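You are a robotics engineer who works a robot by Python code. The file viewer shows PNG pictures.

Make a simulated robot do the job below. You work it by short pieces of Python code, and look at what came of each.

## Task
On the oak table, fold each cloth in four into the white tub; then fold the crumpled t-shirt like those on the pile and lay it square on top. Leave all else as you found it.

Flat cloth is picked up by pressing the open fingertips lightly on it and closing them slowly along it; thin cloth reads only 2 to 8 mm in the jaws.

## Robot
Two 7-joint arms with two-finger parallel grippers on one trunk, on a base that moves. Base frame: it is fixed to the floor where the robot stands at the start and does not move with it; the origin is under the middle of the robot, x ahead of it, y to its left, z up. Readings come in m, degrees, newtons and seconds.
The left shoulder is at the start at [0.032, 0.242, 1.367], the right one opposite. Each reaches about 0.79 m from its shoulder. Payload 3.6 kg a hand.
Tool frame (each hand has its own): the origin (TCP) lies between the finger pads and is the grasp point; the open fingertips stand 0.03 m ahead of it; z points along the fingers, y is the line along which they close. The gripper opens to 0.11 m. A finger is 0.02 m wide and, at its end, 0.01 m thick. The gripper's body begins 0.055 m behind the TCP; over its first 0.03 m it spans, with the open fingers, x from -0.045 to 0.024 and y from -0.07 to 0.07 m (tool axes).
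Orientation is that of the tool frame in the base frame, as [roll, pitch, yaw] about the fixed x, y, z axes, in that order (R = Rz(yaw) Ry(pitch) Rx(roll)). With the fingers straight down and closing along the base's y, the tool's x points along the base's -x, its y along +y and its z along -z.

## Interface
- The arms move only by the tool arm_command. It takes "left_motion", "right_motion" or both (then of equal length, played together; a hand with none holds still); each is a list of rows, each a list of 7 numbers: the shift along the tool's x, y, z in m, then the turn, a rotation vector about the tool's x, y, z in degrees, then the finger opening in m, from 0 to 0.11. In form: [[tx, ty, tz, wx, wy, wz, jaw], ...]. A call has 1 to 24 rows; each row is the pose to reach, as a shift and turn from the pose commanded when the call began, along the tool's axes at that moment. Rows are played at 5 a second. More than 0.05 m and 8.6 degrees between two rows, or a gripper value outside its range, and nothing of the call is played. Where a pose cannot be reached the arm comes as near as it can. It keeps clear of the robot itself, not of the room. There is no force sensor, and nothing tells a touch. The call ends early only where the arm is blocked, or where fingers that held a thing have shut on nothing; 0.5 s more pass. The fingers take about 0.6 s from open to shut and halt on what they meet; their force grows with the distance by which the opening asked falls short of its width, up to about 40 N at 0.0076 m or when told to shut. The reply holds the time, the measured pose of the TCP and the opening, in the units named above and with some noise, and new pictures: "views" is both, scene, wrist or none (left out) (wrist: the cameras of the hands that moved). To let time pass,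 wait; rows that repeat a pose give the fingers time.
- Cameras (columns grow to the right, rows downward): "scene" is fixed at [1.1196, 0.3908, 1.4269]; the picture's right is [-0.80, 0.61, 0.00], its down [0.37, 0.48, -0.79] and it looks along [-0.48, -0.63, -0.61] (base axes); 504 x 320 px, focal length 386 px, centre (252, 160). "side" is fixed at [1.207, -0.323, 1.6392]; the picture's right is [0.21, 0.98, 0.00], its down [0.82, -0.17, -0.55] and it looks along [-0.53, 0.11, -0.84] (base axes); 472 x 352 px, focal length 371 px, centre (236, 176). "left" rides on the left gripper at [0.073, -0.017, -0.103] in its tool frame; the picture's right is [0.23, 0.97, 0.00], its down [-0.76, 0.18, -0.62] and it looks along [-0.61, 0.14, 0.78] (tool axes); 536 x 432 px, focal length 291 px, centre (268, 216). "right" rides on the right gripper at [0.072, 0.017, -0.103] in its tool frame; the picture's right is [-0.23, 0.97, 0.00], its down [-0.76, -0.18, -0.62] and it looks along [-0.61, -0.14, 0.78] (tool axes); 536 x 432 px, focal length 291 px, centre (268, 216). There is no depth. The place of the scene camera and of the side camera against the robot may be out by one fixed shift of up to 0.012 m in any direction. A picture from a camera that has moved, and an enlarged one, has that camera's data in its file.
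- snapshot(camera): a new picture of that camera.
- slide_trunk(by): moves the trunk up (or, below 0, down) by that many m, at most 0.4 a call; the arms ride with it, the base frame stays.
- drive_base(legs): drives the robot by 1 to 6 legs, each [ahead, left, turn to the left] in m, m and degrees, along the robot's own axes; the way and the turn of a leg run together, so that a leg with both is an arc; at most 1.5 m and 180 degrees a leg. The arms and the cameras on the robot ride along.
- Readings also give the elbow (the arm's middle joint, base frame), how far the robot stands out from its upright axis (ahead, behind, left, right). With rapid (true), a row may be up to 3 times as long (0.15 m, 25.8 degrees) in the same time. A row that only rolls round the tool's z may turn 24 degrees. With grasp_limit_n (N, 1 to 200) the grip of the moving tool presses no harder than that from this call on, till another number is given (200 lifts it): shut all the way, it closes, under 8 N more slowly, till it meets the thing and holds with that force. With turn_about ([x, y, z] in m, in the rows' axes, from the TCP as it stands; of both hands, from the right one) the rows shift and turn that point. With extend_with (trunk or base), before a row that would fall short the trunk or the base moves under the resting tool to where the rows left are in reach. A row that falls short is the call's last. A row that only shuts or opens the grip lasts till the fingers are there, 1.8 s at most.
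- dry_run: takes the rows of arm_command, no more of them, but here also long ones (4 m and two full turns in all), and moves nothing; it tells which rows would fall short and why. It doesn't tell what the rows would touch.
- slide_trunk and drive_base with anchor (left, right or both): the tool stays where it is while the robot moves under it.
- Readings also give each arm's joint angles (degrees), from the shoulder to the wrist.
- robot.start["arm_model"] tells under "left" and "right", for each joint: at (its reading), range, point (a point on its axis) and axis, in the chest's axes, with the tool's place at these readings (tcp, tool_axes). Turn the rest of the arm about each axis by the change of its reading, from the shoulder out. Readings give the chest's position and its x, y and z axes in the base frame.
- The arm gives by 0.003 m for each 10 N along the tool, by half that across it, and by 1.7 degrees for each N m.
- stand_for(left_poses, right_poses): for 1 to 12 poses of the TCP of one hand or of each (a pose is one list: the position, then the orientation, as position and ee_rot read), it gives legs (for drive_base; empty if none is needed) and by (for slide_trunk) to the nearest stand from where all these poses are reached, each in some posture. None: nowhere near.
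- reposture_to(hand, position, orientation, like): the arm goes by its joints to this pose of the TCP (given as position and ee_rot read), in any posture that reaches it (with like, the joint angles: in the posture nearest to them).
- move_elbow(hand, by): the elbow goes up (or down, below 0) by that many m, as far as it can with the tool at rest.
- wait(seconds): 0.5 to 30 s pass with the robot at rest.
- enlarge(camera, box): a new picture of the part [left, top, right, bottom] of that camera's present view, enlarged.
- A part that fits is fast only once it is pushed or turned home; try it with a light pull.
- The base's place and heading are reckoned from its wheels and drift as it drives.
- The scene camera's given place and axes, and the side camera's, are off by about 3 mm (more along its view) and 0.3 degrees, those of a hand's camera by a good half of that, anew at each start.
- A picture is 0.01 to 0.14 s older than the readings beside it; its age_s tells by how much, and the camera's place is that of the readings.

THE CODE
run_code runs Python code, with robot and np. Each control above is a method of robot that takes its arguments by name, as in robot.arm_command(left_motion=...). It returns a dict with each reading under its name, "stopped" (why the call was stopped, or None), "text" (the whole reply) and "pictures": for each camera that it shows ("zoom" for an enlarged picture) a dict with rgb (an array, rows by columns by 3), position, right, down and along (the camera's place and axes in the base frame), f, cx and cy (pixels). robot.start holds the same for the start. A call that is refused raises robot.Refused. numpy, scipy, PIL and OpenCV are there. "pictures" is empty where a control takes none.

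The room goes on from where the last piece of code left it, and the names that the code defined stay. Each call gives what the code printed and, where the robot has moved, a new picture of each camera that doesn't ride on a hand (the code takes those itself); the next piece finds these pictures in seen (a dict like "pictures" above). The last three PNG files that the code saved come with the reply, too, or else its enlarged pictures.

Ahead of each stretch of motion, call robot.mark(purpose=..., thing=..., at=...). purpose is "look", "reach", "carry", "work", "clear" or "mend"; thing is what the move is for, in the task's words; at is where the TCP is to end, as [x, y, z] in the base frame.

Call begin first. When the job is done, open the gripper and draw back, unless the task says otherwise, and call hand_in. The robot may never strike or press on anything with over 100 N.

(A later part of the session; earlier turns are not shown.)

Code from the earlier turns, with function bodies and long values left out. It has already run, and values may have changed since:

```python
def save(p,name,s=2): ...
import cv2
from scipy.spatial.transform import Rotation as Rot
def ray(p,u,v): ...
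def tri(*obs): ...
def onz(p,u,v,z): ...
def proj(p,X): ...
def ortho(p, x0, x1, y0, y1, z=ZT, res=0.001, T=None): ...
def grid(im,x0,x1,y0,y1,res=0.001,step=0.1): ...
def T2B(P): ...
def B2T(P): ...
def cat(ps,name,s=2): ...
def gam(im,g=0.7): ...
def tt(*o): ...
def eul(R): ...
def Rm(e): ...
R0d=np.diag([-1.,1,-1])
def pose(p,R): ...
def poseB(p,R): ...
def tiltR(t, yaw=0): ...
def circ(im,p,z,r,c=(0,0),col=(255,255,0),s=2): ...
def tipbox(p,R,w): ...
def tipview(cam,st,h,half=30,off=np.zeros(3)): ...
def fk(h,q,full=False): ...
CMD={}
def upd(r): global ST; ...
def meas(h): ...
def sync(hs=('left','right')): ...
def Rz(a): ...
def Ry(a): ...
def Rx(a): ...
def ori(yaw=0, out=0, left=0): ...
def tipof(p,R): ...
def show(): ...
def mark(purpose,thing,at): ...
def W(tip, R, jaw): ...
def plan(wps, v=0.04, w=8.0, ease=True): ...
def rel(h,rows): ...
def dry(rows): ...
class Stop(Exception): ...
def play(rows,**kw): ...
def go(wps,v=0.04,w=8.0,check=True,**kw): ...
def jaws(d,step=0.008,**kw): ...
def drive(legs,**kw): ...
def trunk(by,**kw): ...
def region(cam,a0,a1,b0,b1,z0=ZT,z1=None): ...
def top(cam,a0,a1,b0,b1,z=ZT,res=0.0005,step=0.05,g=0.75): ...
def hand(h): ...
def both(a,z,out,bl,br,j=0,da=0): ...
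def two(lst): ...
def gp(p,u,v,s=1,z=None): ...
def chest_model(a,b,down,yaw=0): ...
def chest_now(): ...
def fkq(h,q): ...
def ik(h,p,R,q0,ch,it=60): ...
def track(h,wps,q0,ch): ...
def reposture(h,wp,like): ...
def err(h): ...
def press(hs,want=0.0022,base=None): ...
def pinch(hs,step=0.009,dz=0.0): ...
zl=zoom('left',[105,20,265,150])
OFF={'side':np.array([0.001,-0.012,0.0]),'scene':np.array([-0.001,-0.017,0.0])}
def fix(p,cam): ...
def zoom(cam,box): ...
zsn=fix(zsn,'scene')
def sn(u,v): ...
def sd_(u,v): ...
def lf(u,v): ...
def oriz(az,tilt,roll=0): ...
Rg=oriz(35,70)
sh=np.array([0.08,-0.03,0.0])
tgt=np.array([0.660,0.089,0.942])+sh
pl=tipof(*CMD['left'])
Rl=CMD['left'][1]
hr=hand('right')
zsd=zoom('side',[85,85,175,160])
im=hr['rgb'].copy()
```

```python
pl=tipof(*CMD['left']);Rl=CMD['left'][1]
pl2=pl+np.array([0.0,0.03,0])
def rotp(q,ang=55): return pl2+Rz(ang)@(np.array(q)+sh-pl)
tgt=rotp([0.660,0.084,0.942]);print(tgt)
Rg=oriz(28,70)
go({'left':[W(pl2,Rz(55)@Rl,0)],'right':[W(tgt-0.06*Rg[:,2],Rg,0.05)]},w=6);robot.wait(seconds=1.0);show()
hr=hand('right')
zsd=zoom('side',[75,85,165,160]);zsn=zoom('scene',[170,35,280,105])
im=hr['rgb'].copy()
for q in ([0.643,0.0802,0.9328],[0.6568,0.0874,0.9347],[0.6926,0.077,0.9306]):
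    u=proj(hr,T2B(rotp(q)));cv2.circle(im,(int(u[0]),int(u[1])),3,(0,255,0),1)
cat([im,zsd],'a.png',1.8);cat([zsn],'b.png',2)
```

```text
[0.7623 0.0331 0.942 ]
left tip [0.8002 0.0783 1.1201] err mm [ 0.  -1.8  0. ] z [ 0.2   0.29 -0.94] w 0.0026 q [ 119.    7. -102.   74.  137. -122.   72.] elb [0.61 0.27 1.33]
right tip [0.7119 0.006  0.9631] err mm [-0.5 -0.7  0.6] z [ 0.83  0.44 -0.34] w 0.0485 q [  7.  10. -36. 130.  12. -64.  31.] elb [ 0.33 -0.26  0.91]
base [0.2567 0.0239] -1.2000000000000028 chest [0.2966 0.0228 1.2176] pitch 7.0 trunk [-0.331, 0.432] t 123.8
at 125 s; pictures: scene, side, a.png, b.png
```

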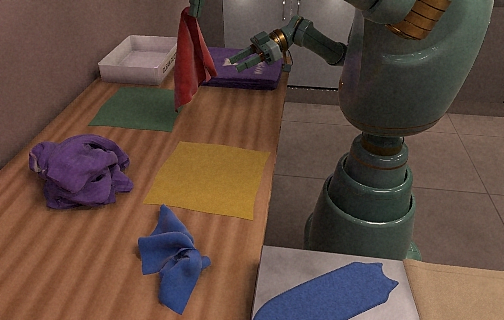

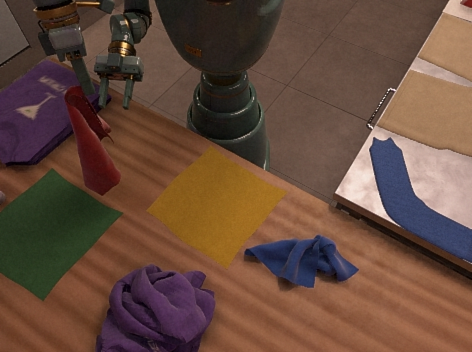

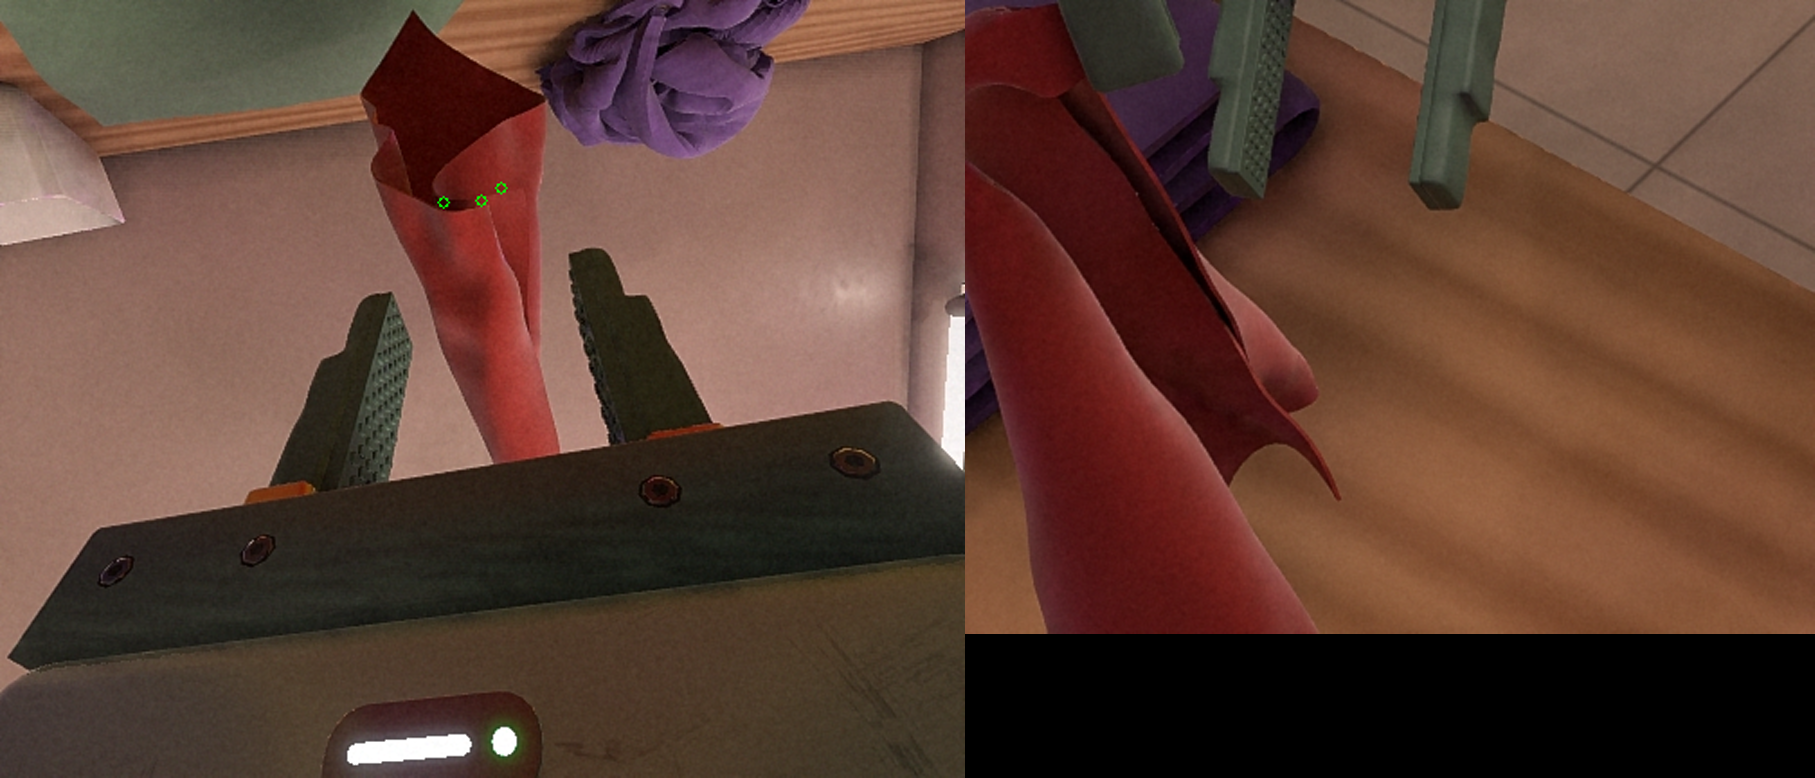

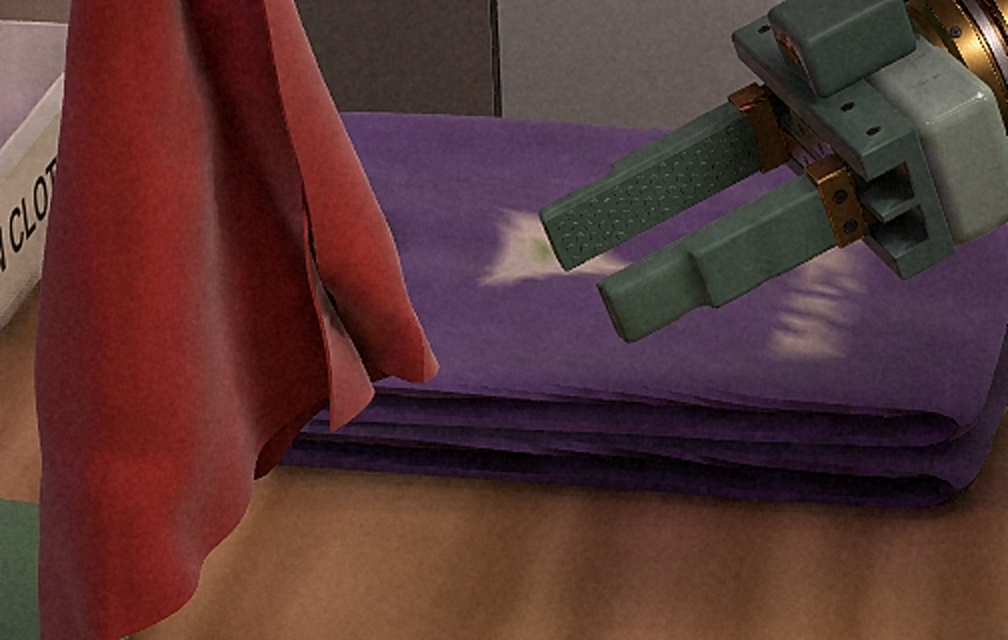

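```python
f,e=tt((zsn,437/2,368/2),(zsd,(1319-965)/1.8,392/1.8),(hr,450/1.8,211/1.8));print(f,e)
tgt=f+np.array([0.88,0.47,0])*0.019+np.array([0,0,0.004])
go({'right':[W(tgt,Rg,0.04)]},v=0.016)
pinch(['right'],step=0.014)
cat([hand('right'),zoom('scene',[170,35,280,105])],'a.png',1.6)
```

```text
[0.7556 0.0244 0.9335] [0.0018 0.0072 0.0059]
pinch {'right': 0.0026} 129.5
at 130 s; pictures: scene, side, a.png
```

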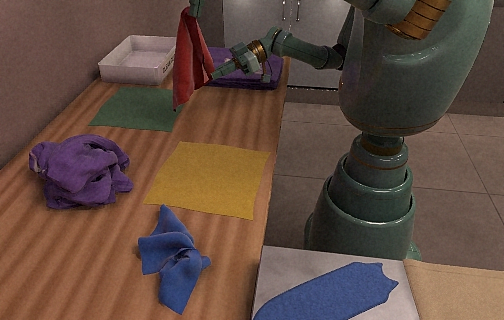

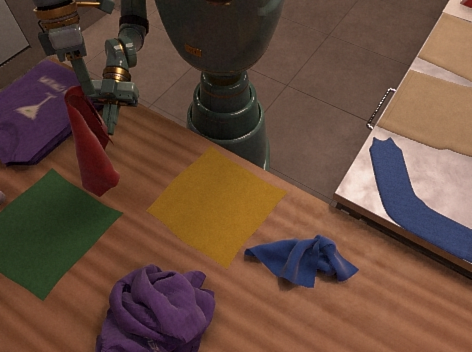

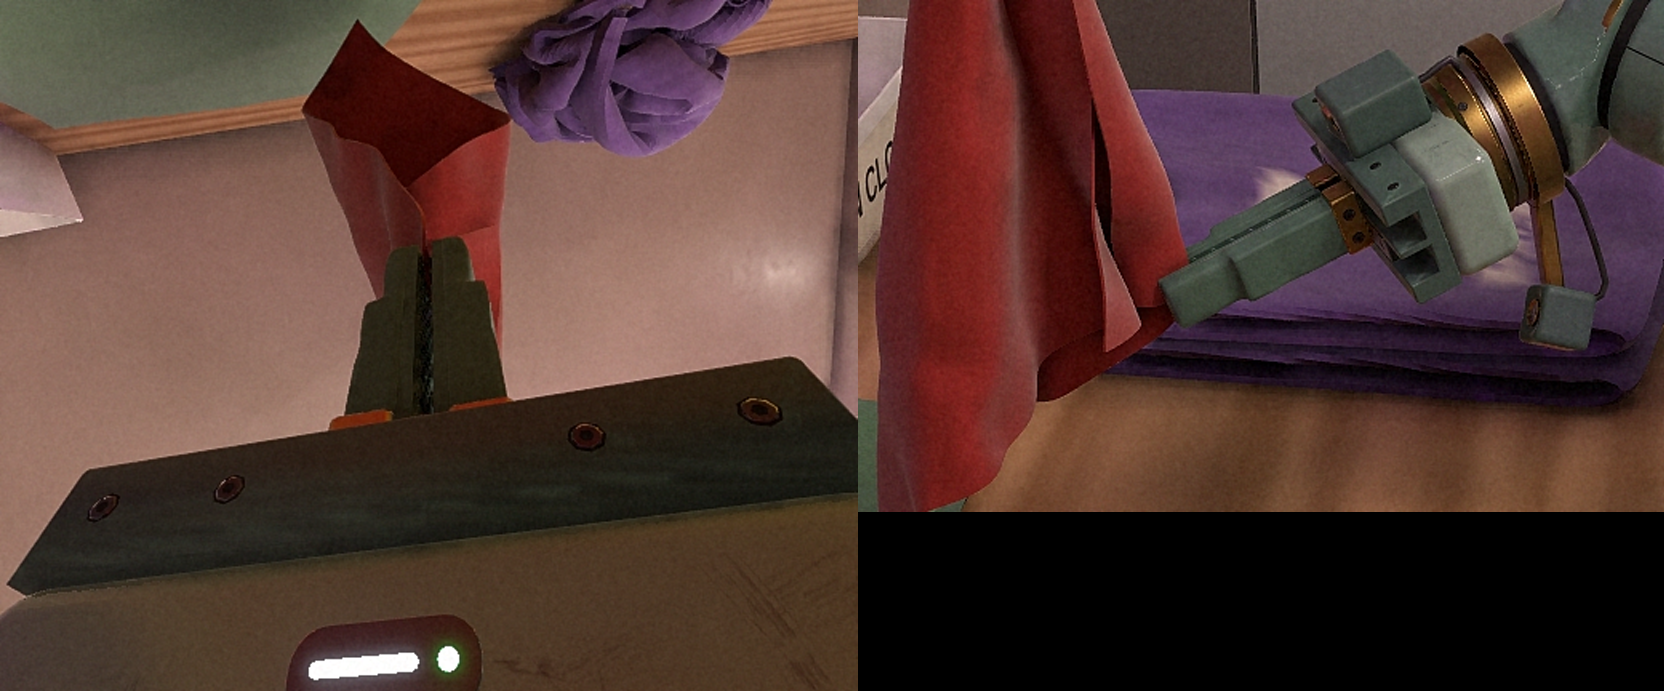

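```python
mark('mend','red cloth',[0.70,0.02,1.09])
def mid(R1,R2,s): return R1@Rot.from_rotvec(Rot.from_matrix(R1.T@R2).as_rotvec()*s).as_matrix()
RL,RR=ori(-90,25),ori(90,25)
go({'left':[W([0.76,0.11,1.10],mid(CMD['left'][1],RL,0.5),0),W([0.71,0.128,1.065],RL,0)],'right':[W([0.74,-0.04,0.995],mid(CMD['right'][1],RR,0.5),0),W([0.71,-0.08,1.065],RR,0)]},v=0.025);show()
cat([region('side',0.62,0.8,-0.13,0.18,0.8,1.10),region('scene',0.62,0.8,-0.13,0.18,0.8,1.1)],'a.png')
cat([hand('left'),hand('right')],'b.png',1.6)
```

```text
left tip [0.7094 0.127  1.0647] err mm [-0.6 -1.1 -0.3] z [ 0.42  0.   -0.91] w 0.0026 q [ 103.   35.  -86.  125.  111. -114.   38.] elb [0.59 0.41 1.24]
right tip [ 0.7096 -0.0806  1.0651] err mm [-0.3 -0.6  0.2] z [ 0.42 -0.   -0.91] w 0.0026 q [  82.   28.  -64.  123.  119. -144.   48.] elb [ 0.59 -0.35  1.15]
base [0.2567 0.0239] -1.2000000000000028 chest [0.2963 0.0231 1.2179] pitch 7.0 trunk [-0.331, 0.432] t 132.6
at 134 s; pictures: scene, side, a.png, b.png
```

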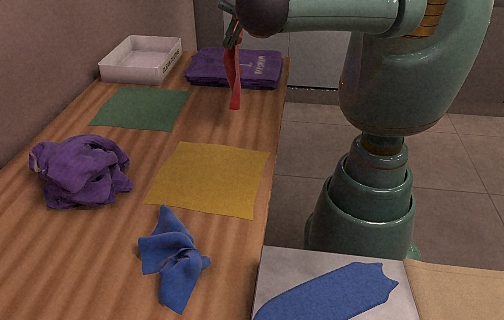

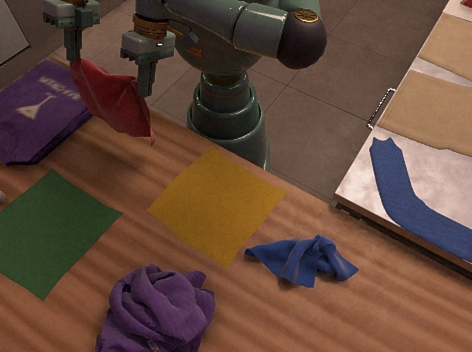

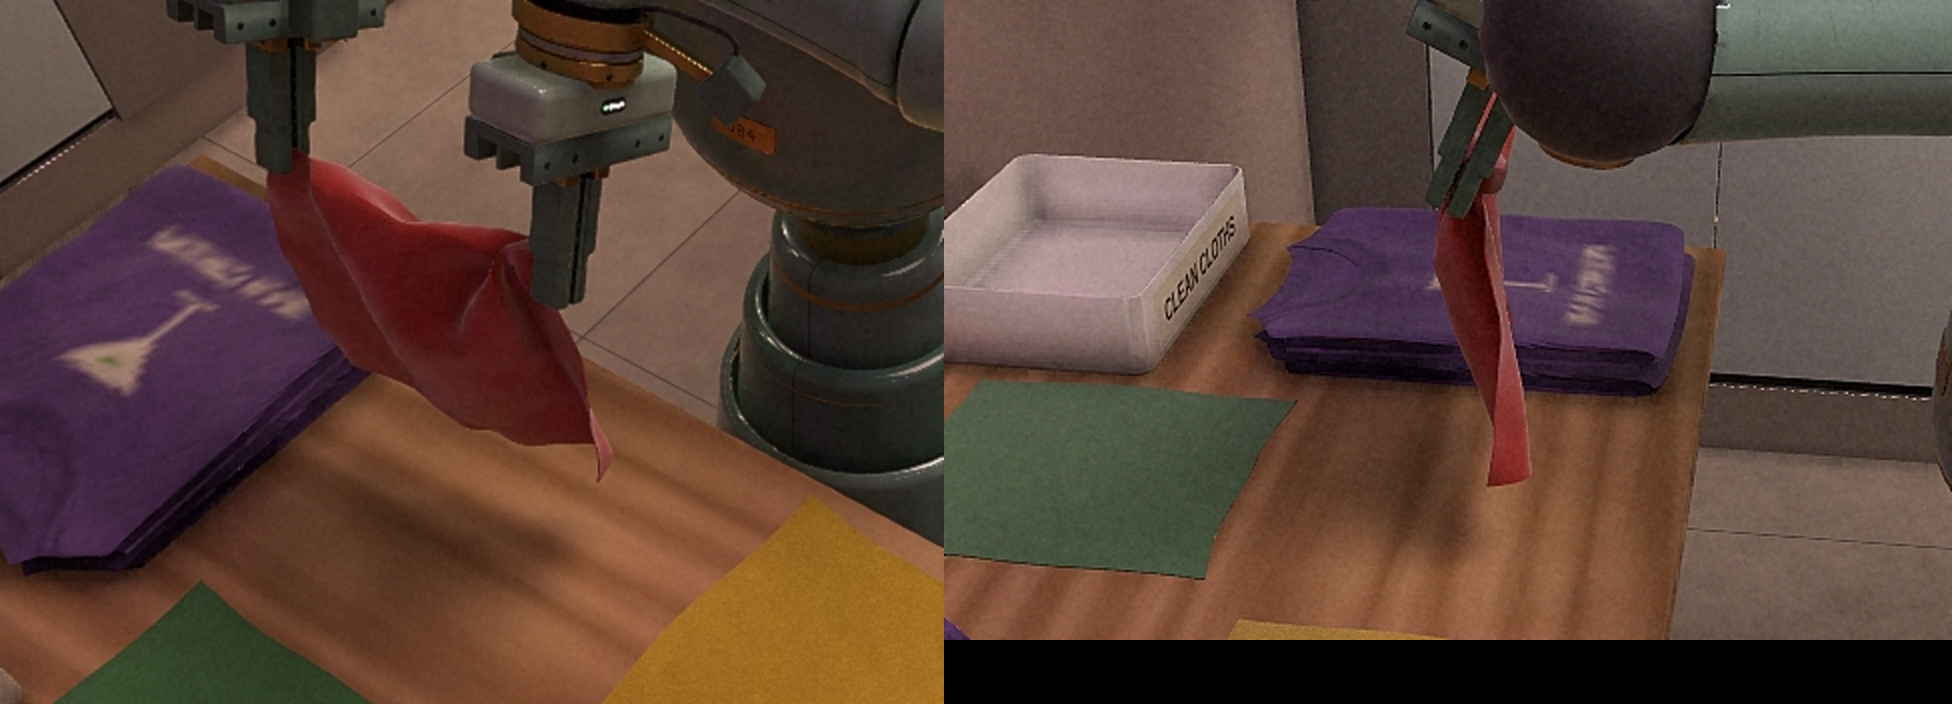

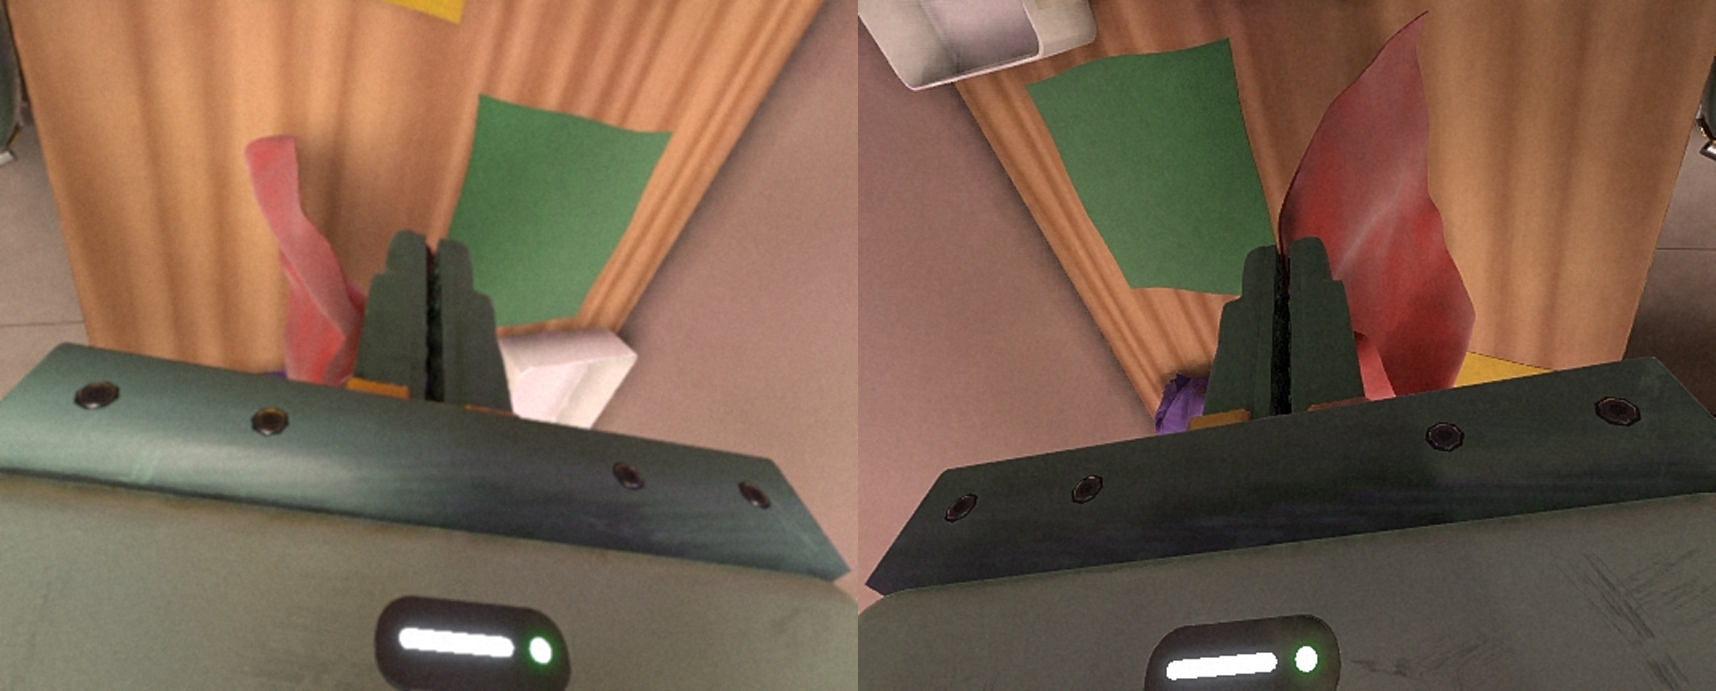

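```python
go({'left':[W([0.71,0.133,1.065],ori(-90,22,22),0)],'right':[W([0.71,-0.098,1.065],RR,0)]},v=0.006,w=6);show()
cat([region('side',0.62,0.8,-0.13,0.18,0.8,1.10),region('scene',0.62,0.8,-0.13,0.18,0.8,1.1)],'a.png')
cat([hand('left'),hand('right')],'b.png',1.6)
```

```text
left tip [0.7096 0.1312 1.0647] err mm [-0.5 -1.9 -0.4] z [ 0.38  0.35 -0.86] w 0.0026 q [ 114.   20. -100.  115.  127. -128.   44.] elb [0.61 0.34 1.3 ]
right tip [ 0.7097 -0.0981  1.0656] err mm [-0.1 -0.1  0.7] z [ 0.42  0.   -0.91] w 0.0026 q [  83.   32.  -65.  124.  118. -140.   44.] elb [ 0.58 -0.37  1.16]
base [0.2567 0.0239] -1.2000000000000028 chest [0.2971 0.0228 1.2166] pitch 7.0 trunk [-0.331, 0.432] t 136.6
at 137 s; pictures: scene, side, a.png, b.png
```

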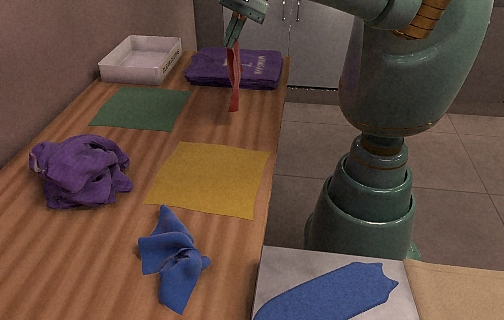

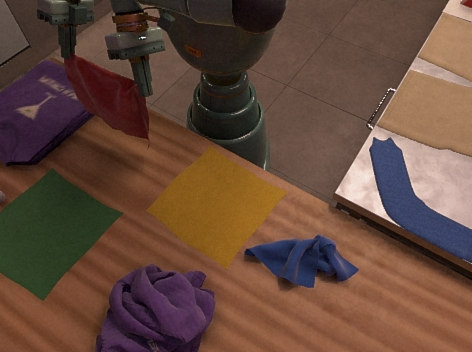

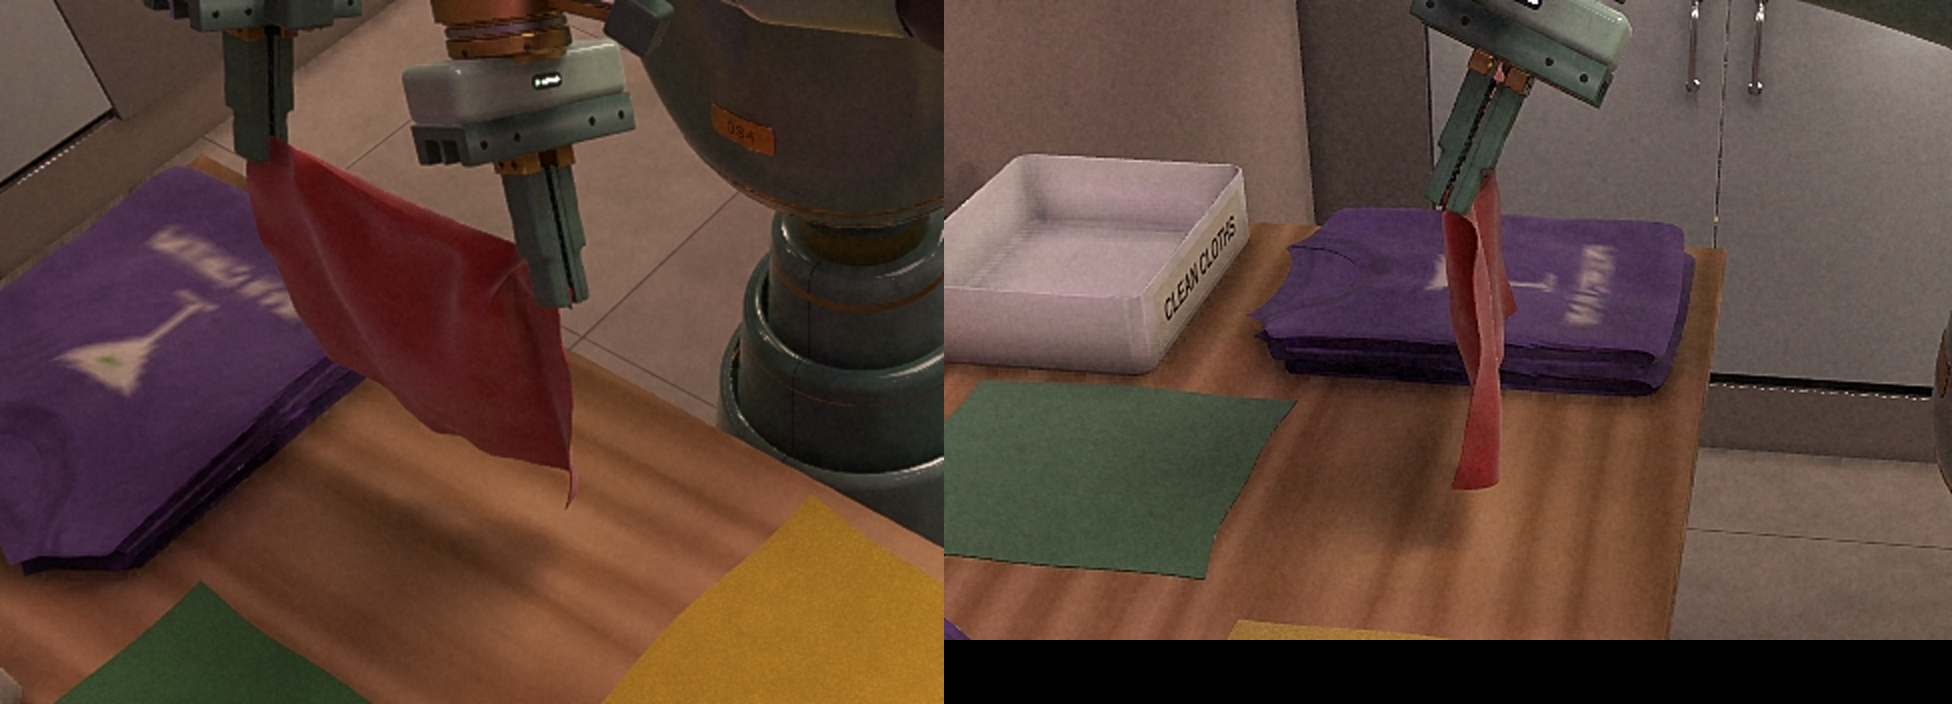

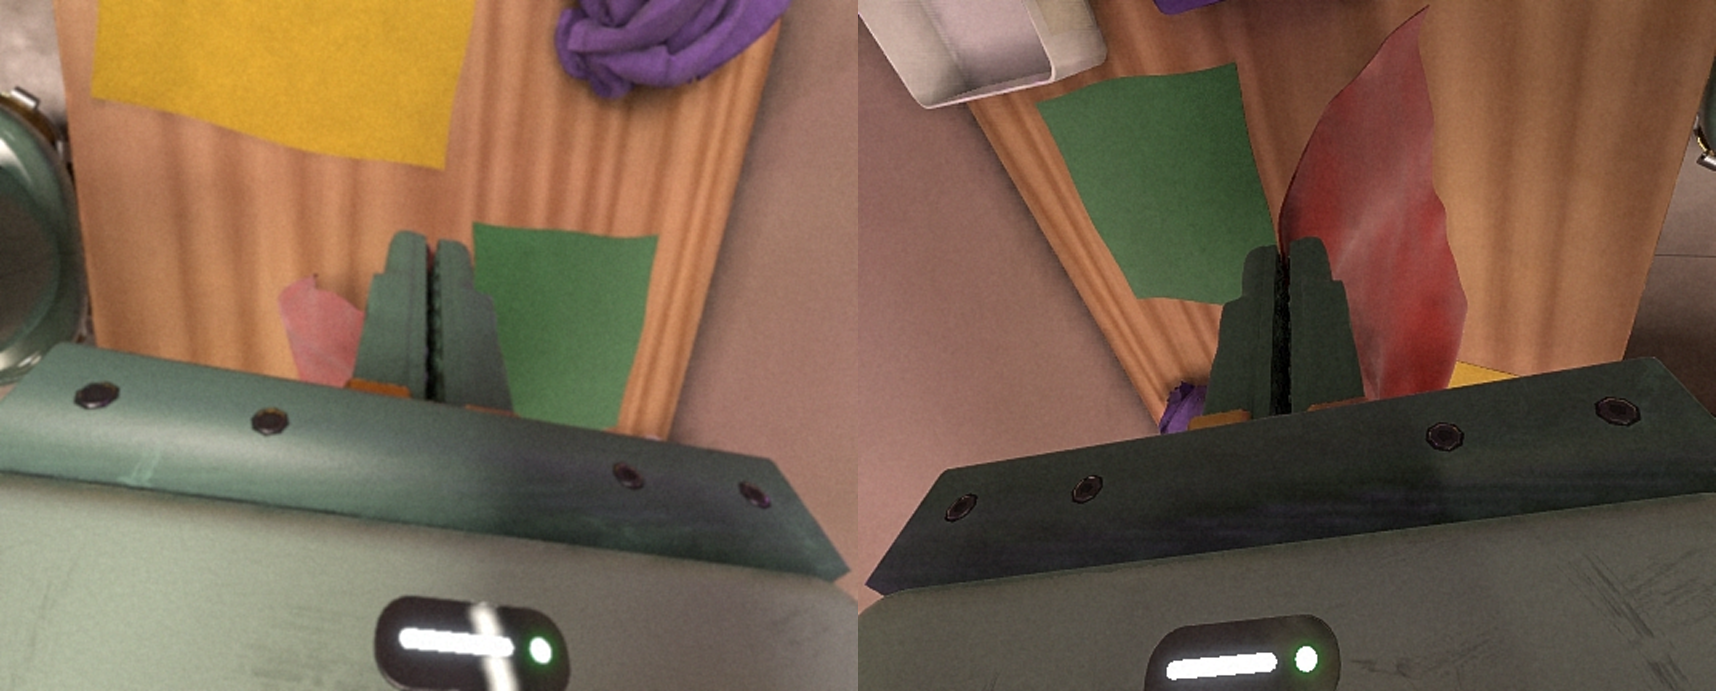

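```python
mark('work','red cloth',[0.84,0.02,0.93])
bl,br=0.134,-0.095
def both2(a,z,out,j=0,da=0,lean=18): return W([a+da,bl,z],ori(-90,out,lean),j),W([a-da,br,z],ori(90,out),j)
go(two([both2(0.68,1.055,25),both2(0.695,1.03,26),both2(0.74,1.002,28),both2(0.795,0.957,30),both2(0.845,0.902,30)]),v=0.022);show()
zsd,zsn=region('side',0.62,0.88,-0.15,0.18,0.8,0.92),region('scene',0.62,0.88,-0.15,0.18,0.8,0.92)
cat([zsd,zsn],'a.png')
B=(0.62,0.92,-0.15,0.18)
cat([top(zsd,*B),top(zsn,*B)],'c.png',1)
```

```text
left tip [0.845  0.1337 0.902 ] err mm [ 0.  -0.5 -0.1] z [ 0.5   0.28 -0.82] w 0.0026 q [  84.   19.  -97.   87.   77. -105.   14.] elb [0.62 0.33 1.15]
right tip [ 0.8445 -0.0956  0.9024] err mm [-0.3 -0.6  0.5] z [ 0.49 -0.   -0.87] w 0.0026 q [  58.   21.  -58.   92.   63. -104.   -4.] elb [ 0.55 -0.31  1.04]
base [0.2567 0.0239] -1.2000000000000028 chest [0.2968 0.0226 1.2175] pitch 7.0 trunk [-0.331, 0.432] t 141.6
at 142 s; pictures: scene, side, a.png, c.png
```

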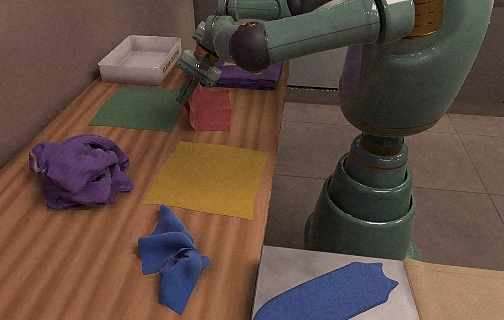

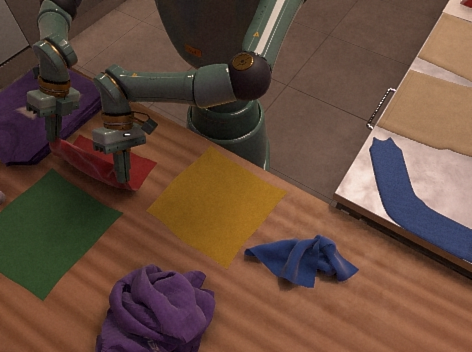

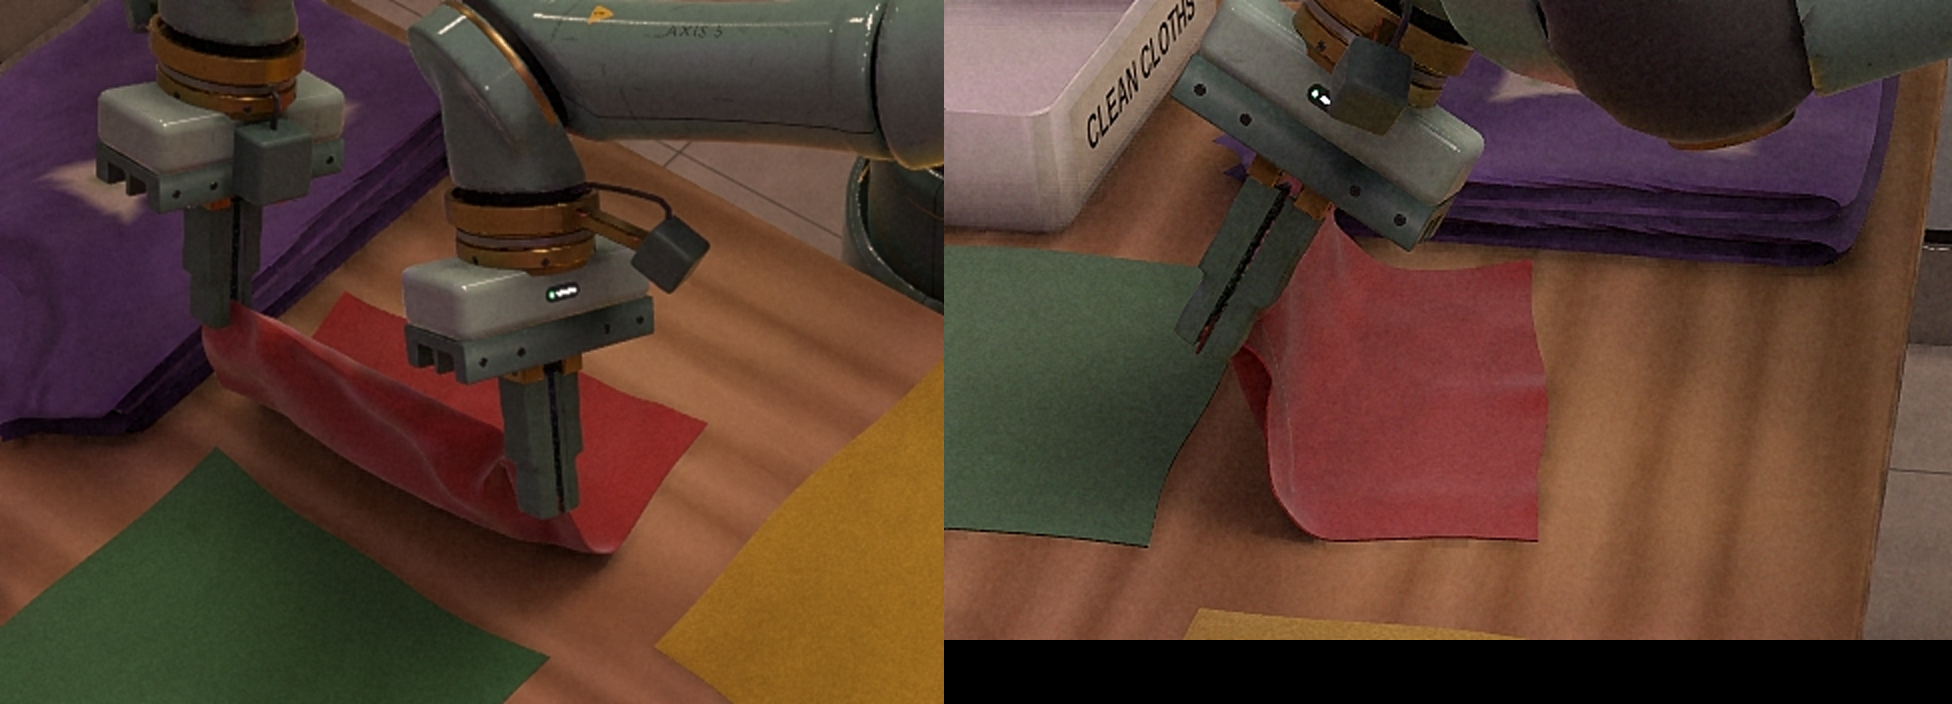

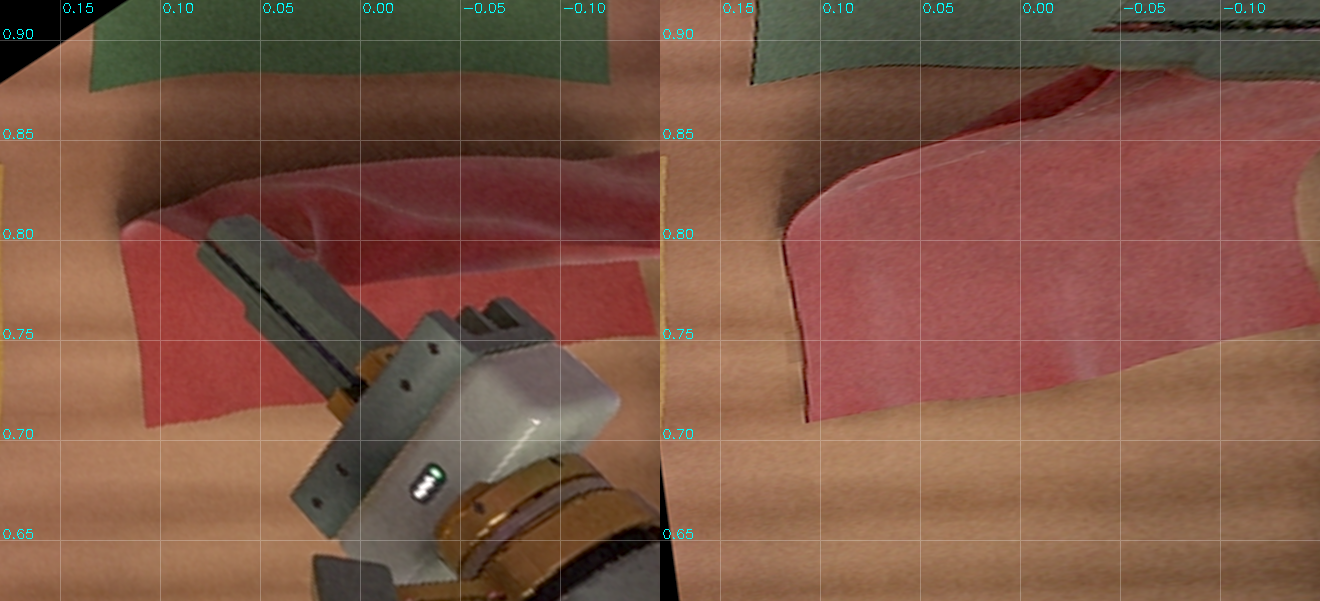

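```python
bl,br=0.156,-0.070
def both3(a,z,out,dz=0.04,j=0,b=0): return W([a,bl+b,z+dz],ori(-90,out,12),j),W([a,br+b,z],ori(90,out),j)
go(two([both3(0.77,0.97,28,0.02,b=-0.015),both3(0.69,1.04,26),both3(0.695,1.012,26),both3(0.74,0.982,28),both3(0.795,0.936,30),both3(0.838,0.882,30)]),v=[0.035,0.035,0.02,0.022,0.022,0.022]);show()
zsd,zsn=region('side',0.62,0.88,-0.15,0.18,0.8,0.92),region('scene',0.62,0.88,-0.15,0.18,0.8,0.92)
cat([zsd,zsn],'a.png')
B=(0.62,0.92,-0.15,0.20)
cat([top(zsd,*B),top(zsn,*B)],'c.png',1)
```

```text
left tip [0.8381 0.1558 0.9229] err mm [ 0.1 -0.4  0.8] z [ 0.5   0.19 -0.84] w 0.0026 q [  84.   27.  -92.   96.   77. -103.   12.] elb [0.61 0.38 1.15]
right tip [ 0.8369 -0.0705  0.8828] err mm [-1.1 -0.6  0.8] z [ 0.5   0.   -0.87] w 0.0026 q [  58.   19.  -62.   91.   60. -102.   -2.] elb [ 0.55 -0.3   1.03]
base [0.2567 0.0239] -1.2000000000000028 chest [0.2969 0.0227 1.217 ] pitch 7.0 trunk [-0.331, 0.432] t 147.1
at 147 s; pictures: scene, side, a.png, c.png
```

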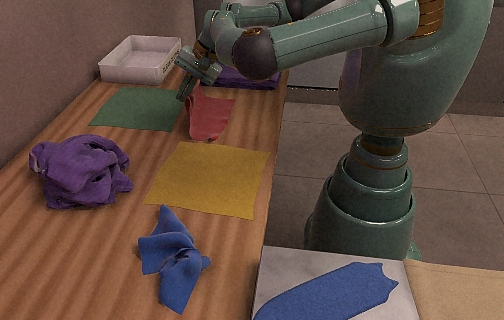

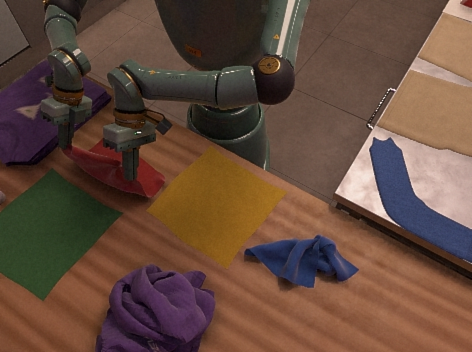

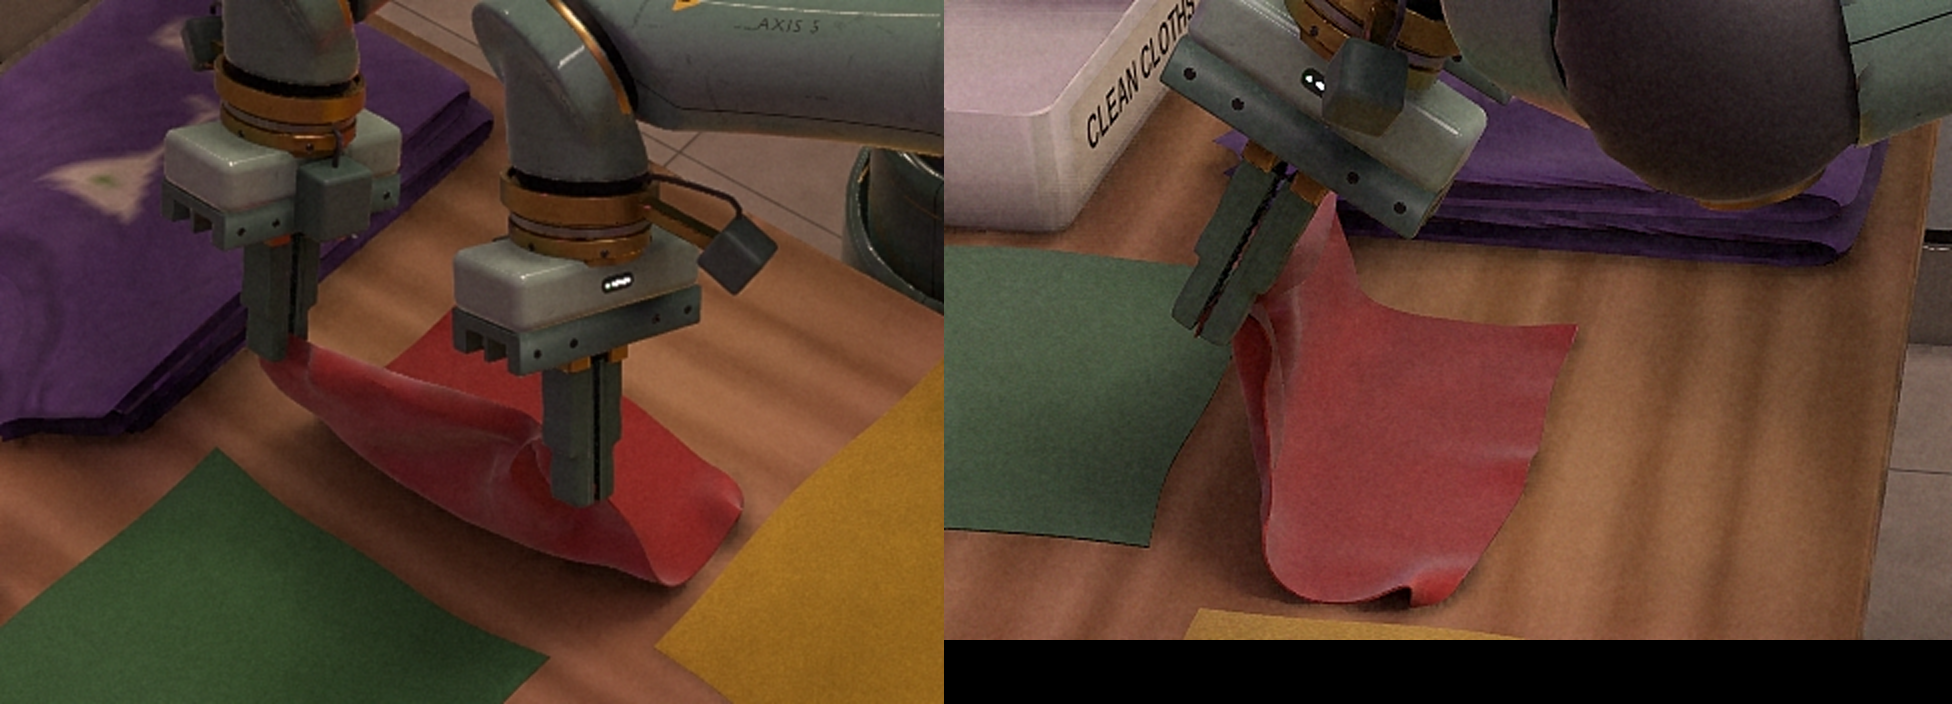

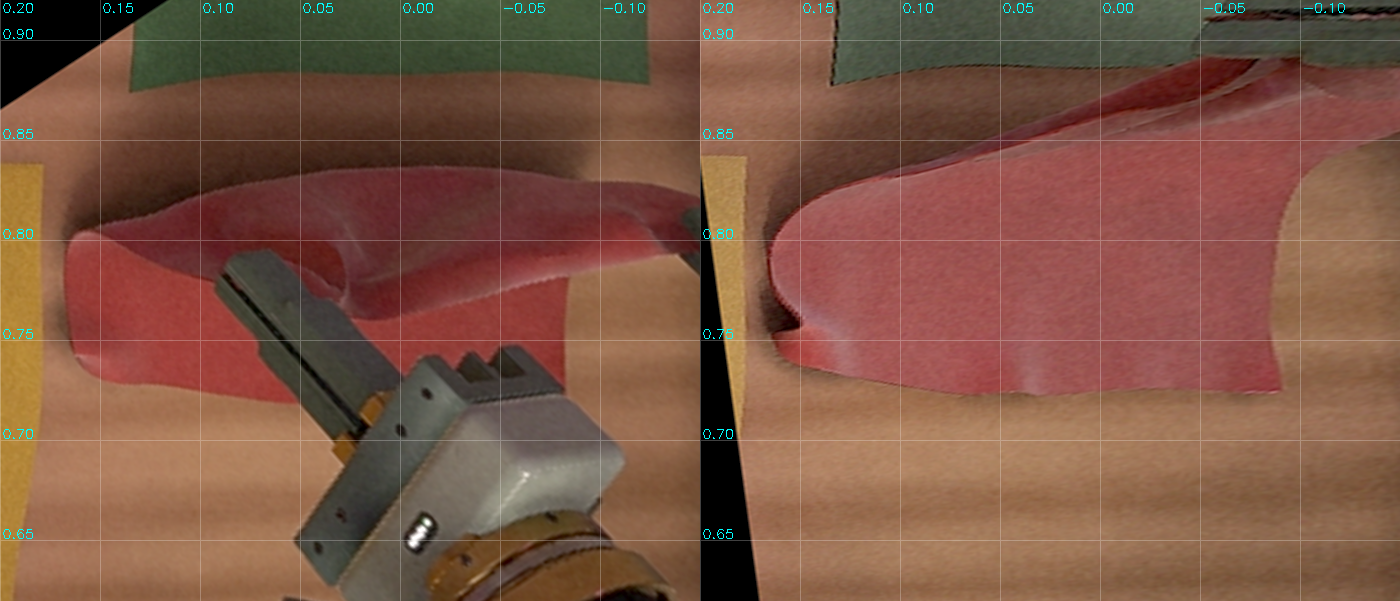

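```python
mark('work','red cloth',[0.755,0.04,0.85])
Lp=[(0.865,0.912,28),(0.822,0.913,22),(0.778,0.89,12),(0.748,0.856,2),(0.737,0.824,-5)]
Rp=[(0.858,0.876,28),(0.83,0.878,20),(0.80,0.863,8),(0.78,0.842,-5),(0.771,0.822,-15)]
go({'left':[W([a,0.158,z],ori(-90,o,12),0) for a,z,o in Lp],'right':[W([a,-0.069,z],ori(90,o),0) for a,z,o in Rp]},v=0.02);show()
zsd,zsn=region('side',0.66,0.88,-0.15,0.18,0.8,0.85),region('scene',0.66,0.88,-0.15,0.18,0.8,0.85)
cat([zsd,zsn],'a.png')
cat([hand('left'),hand('right')],'b.png',1.6)
```

```text
left tip [0.7373 0.1584 0.8246] err mm [0.2 0.3 0.6] z [-0.08  0.21 -0.97] w 0.0023 q [  78.   22.  -94.   82.  108. -109.    9.] elb [0.61 0.35 1.11]
right tip [ 0.7694 -0.0689  0.8229] err mm [-1.4  0.2  0.8] z [-0.26 -0.   -0.96] w 0.0026 q [  65.    4.  -59.   51.  102. -126.   -8.] elb [ 0.58 -0.22  1.06]
base [0.2567 0.0239] -1.2000000000000028 chest [0.297  0.0228 1.217 ] pitch 7.0 trunk [-0.331, 0.432] t 150.2
at 150 s; pictures: scene, side, a.png, b.png
```

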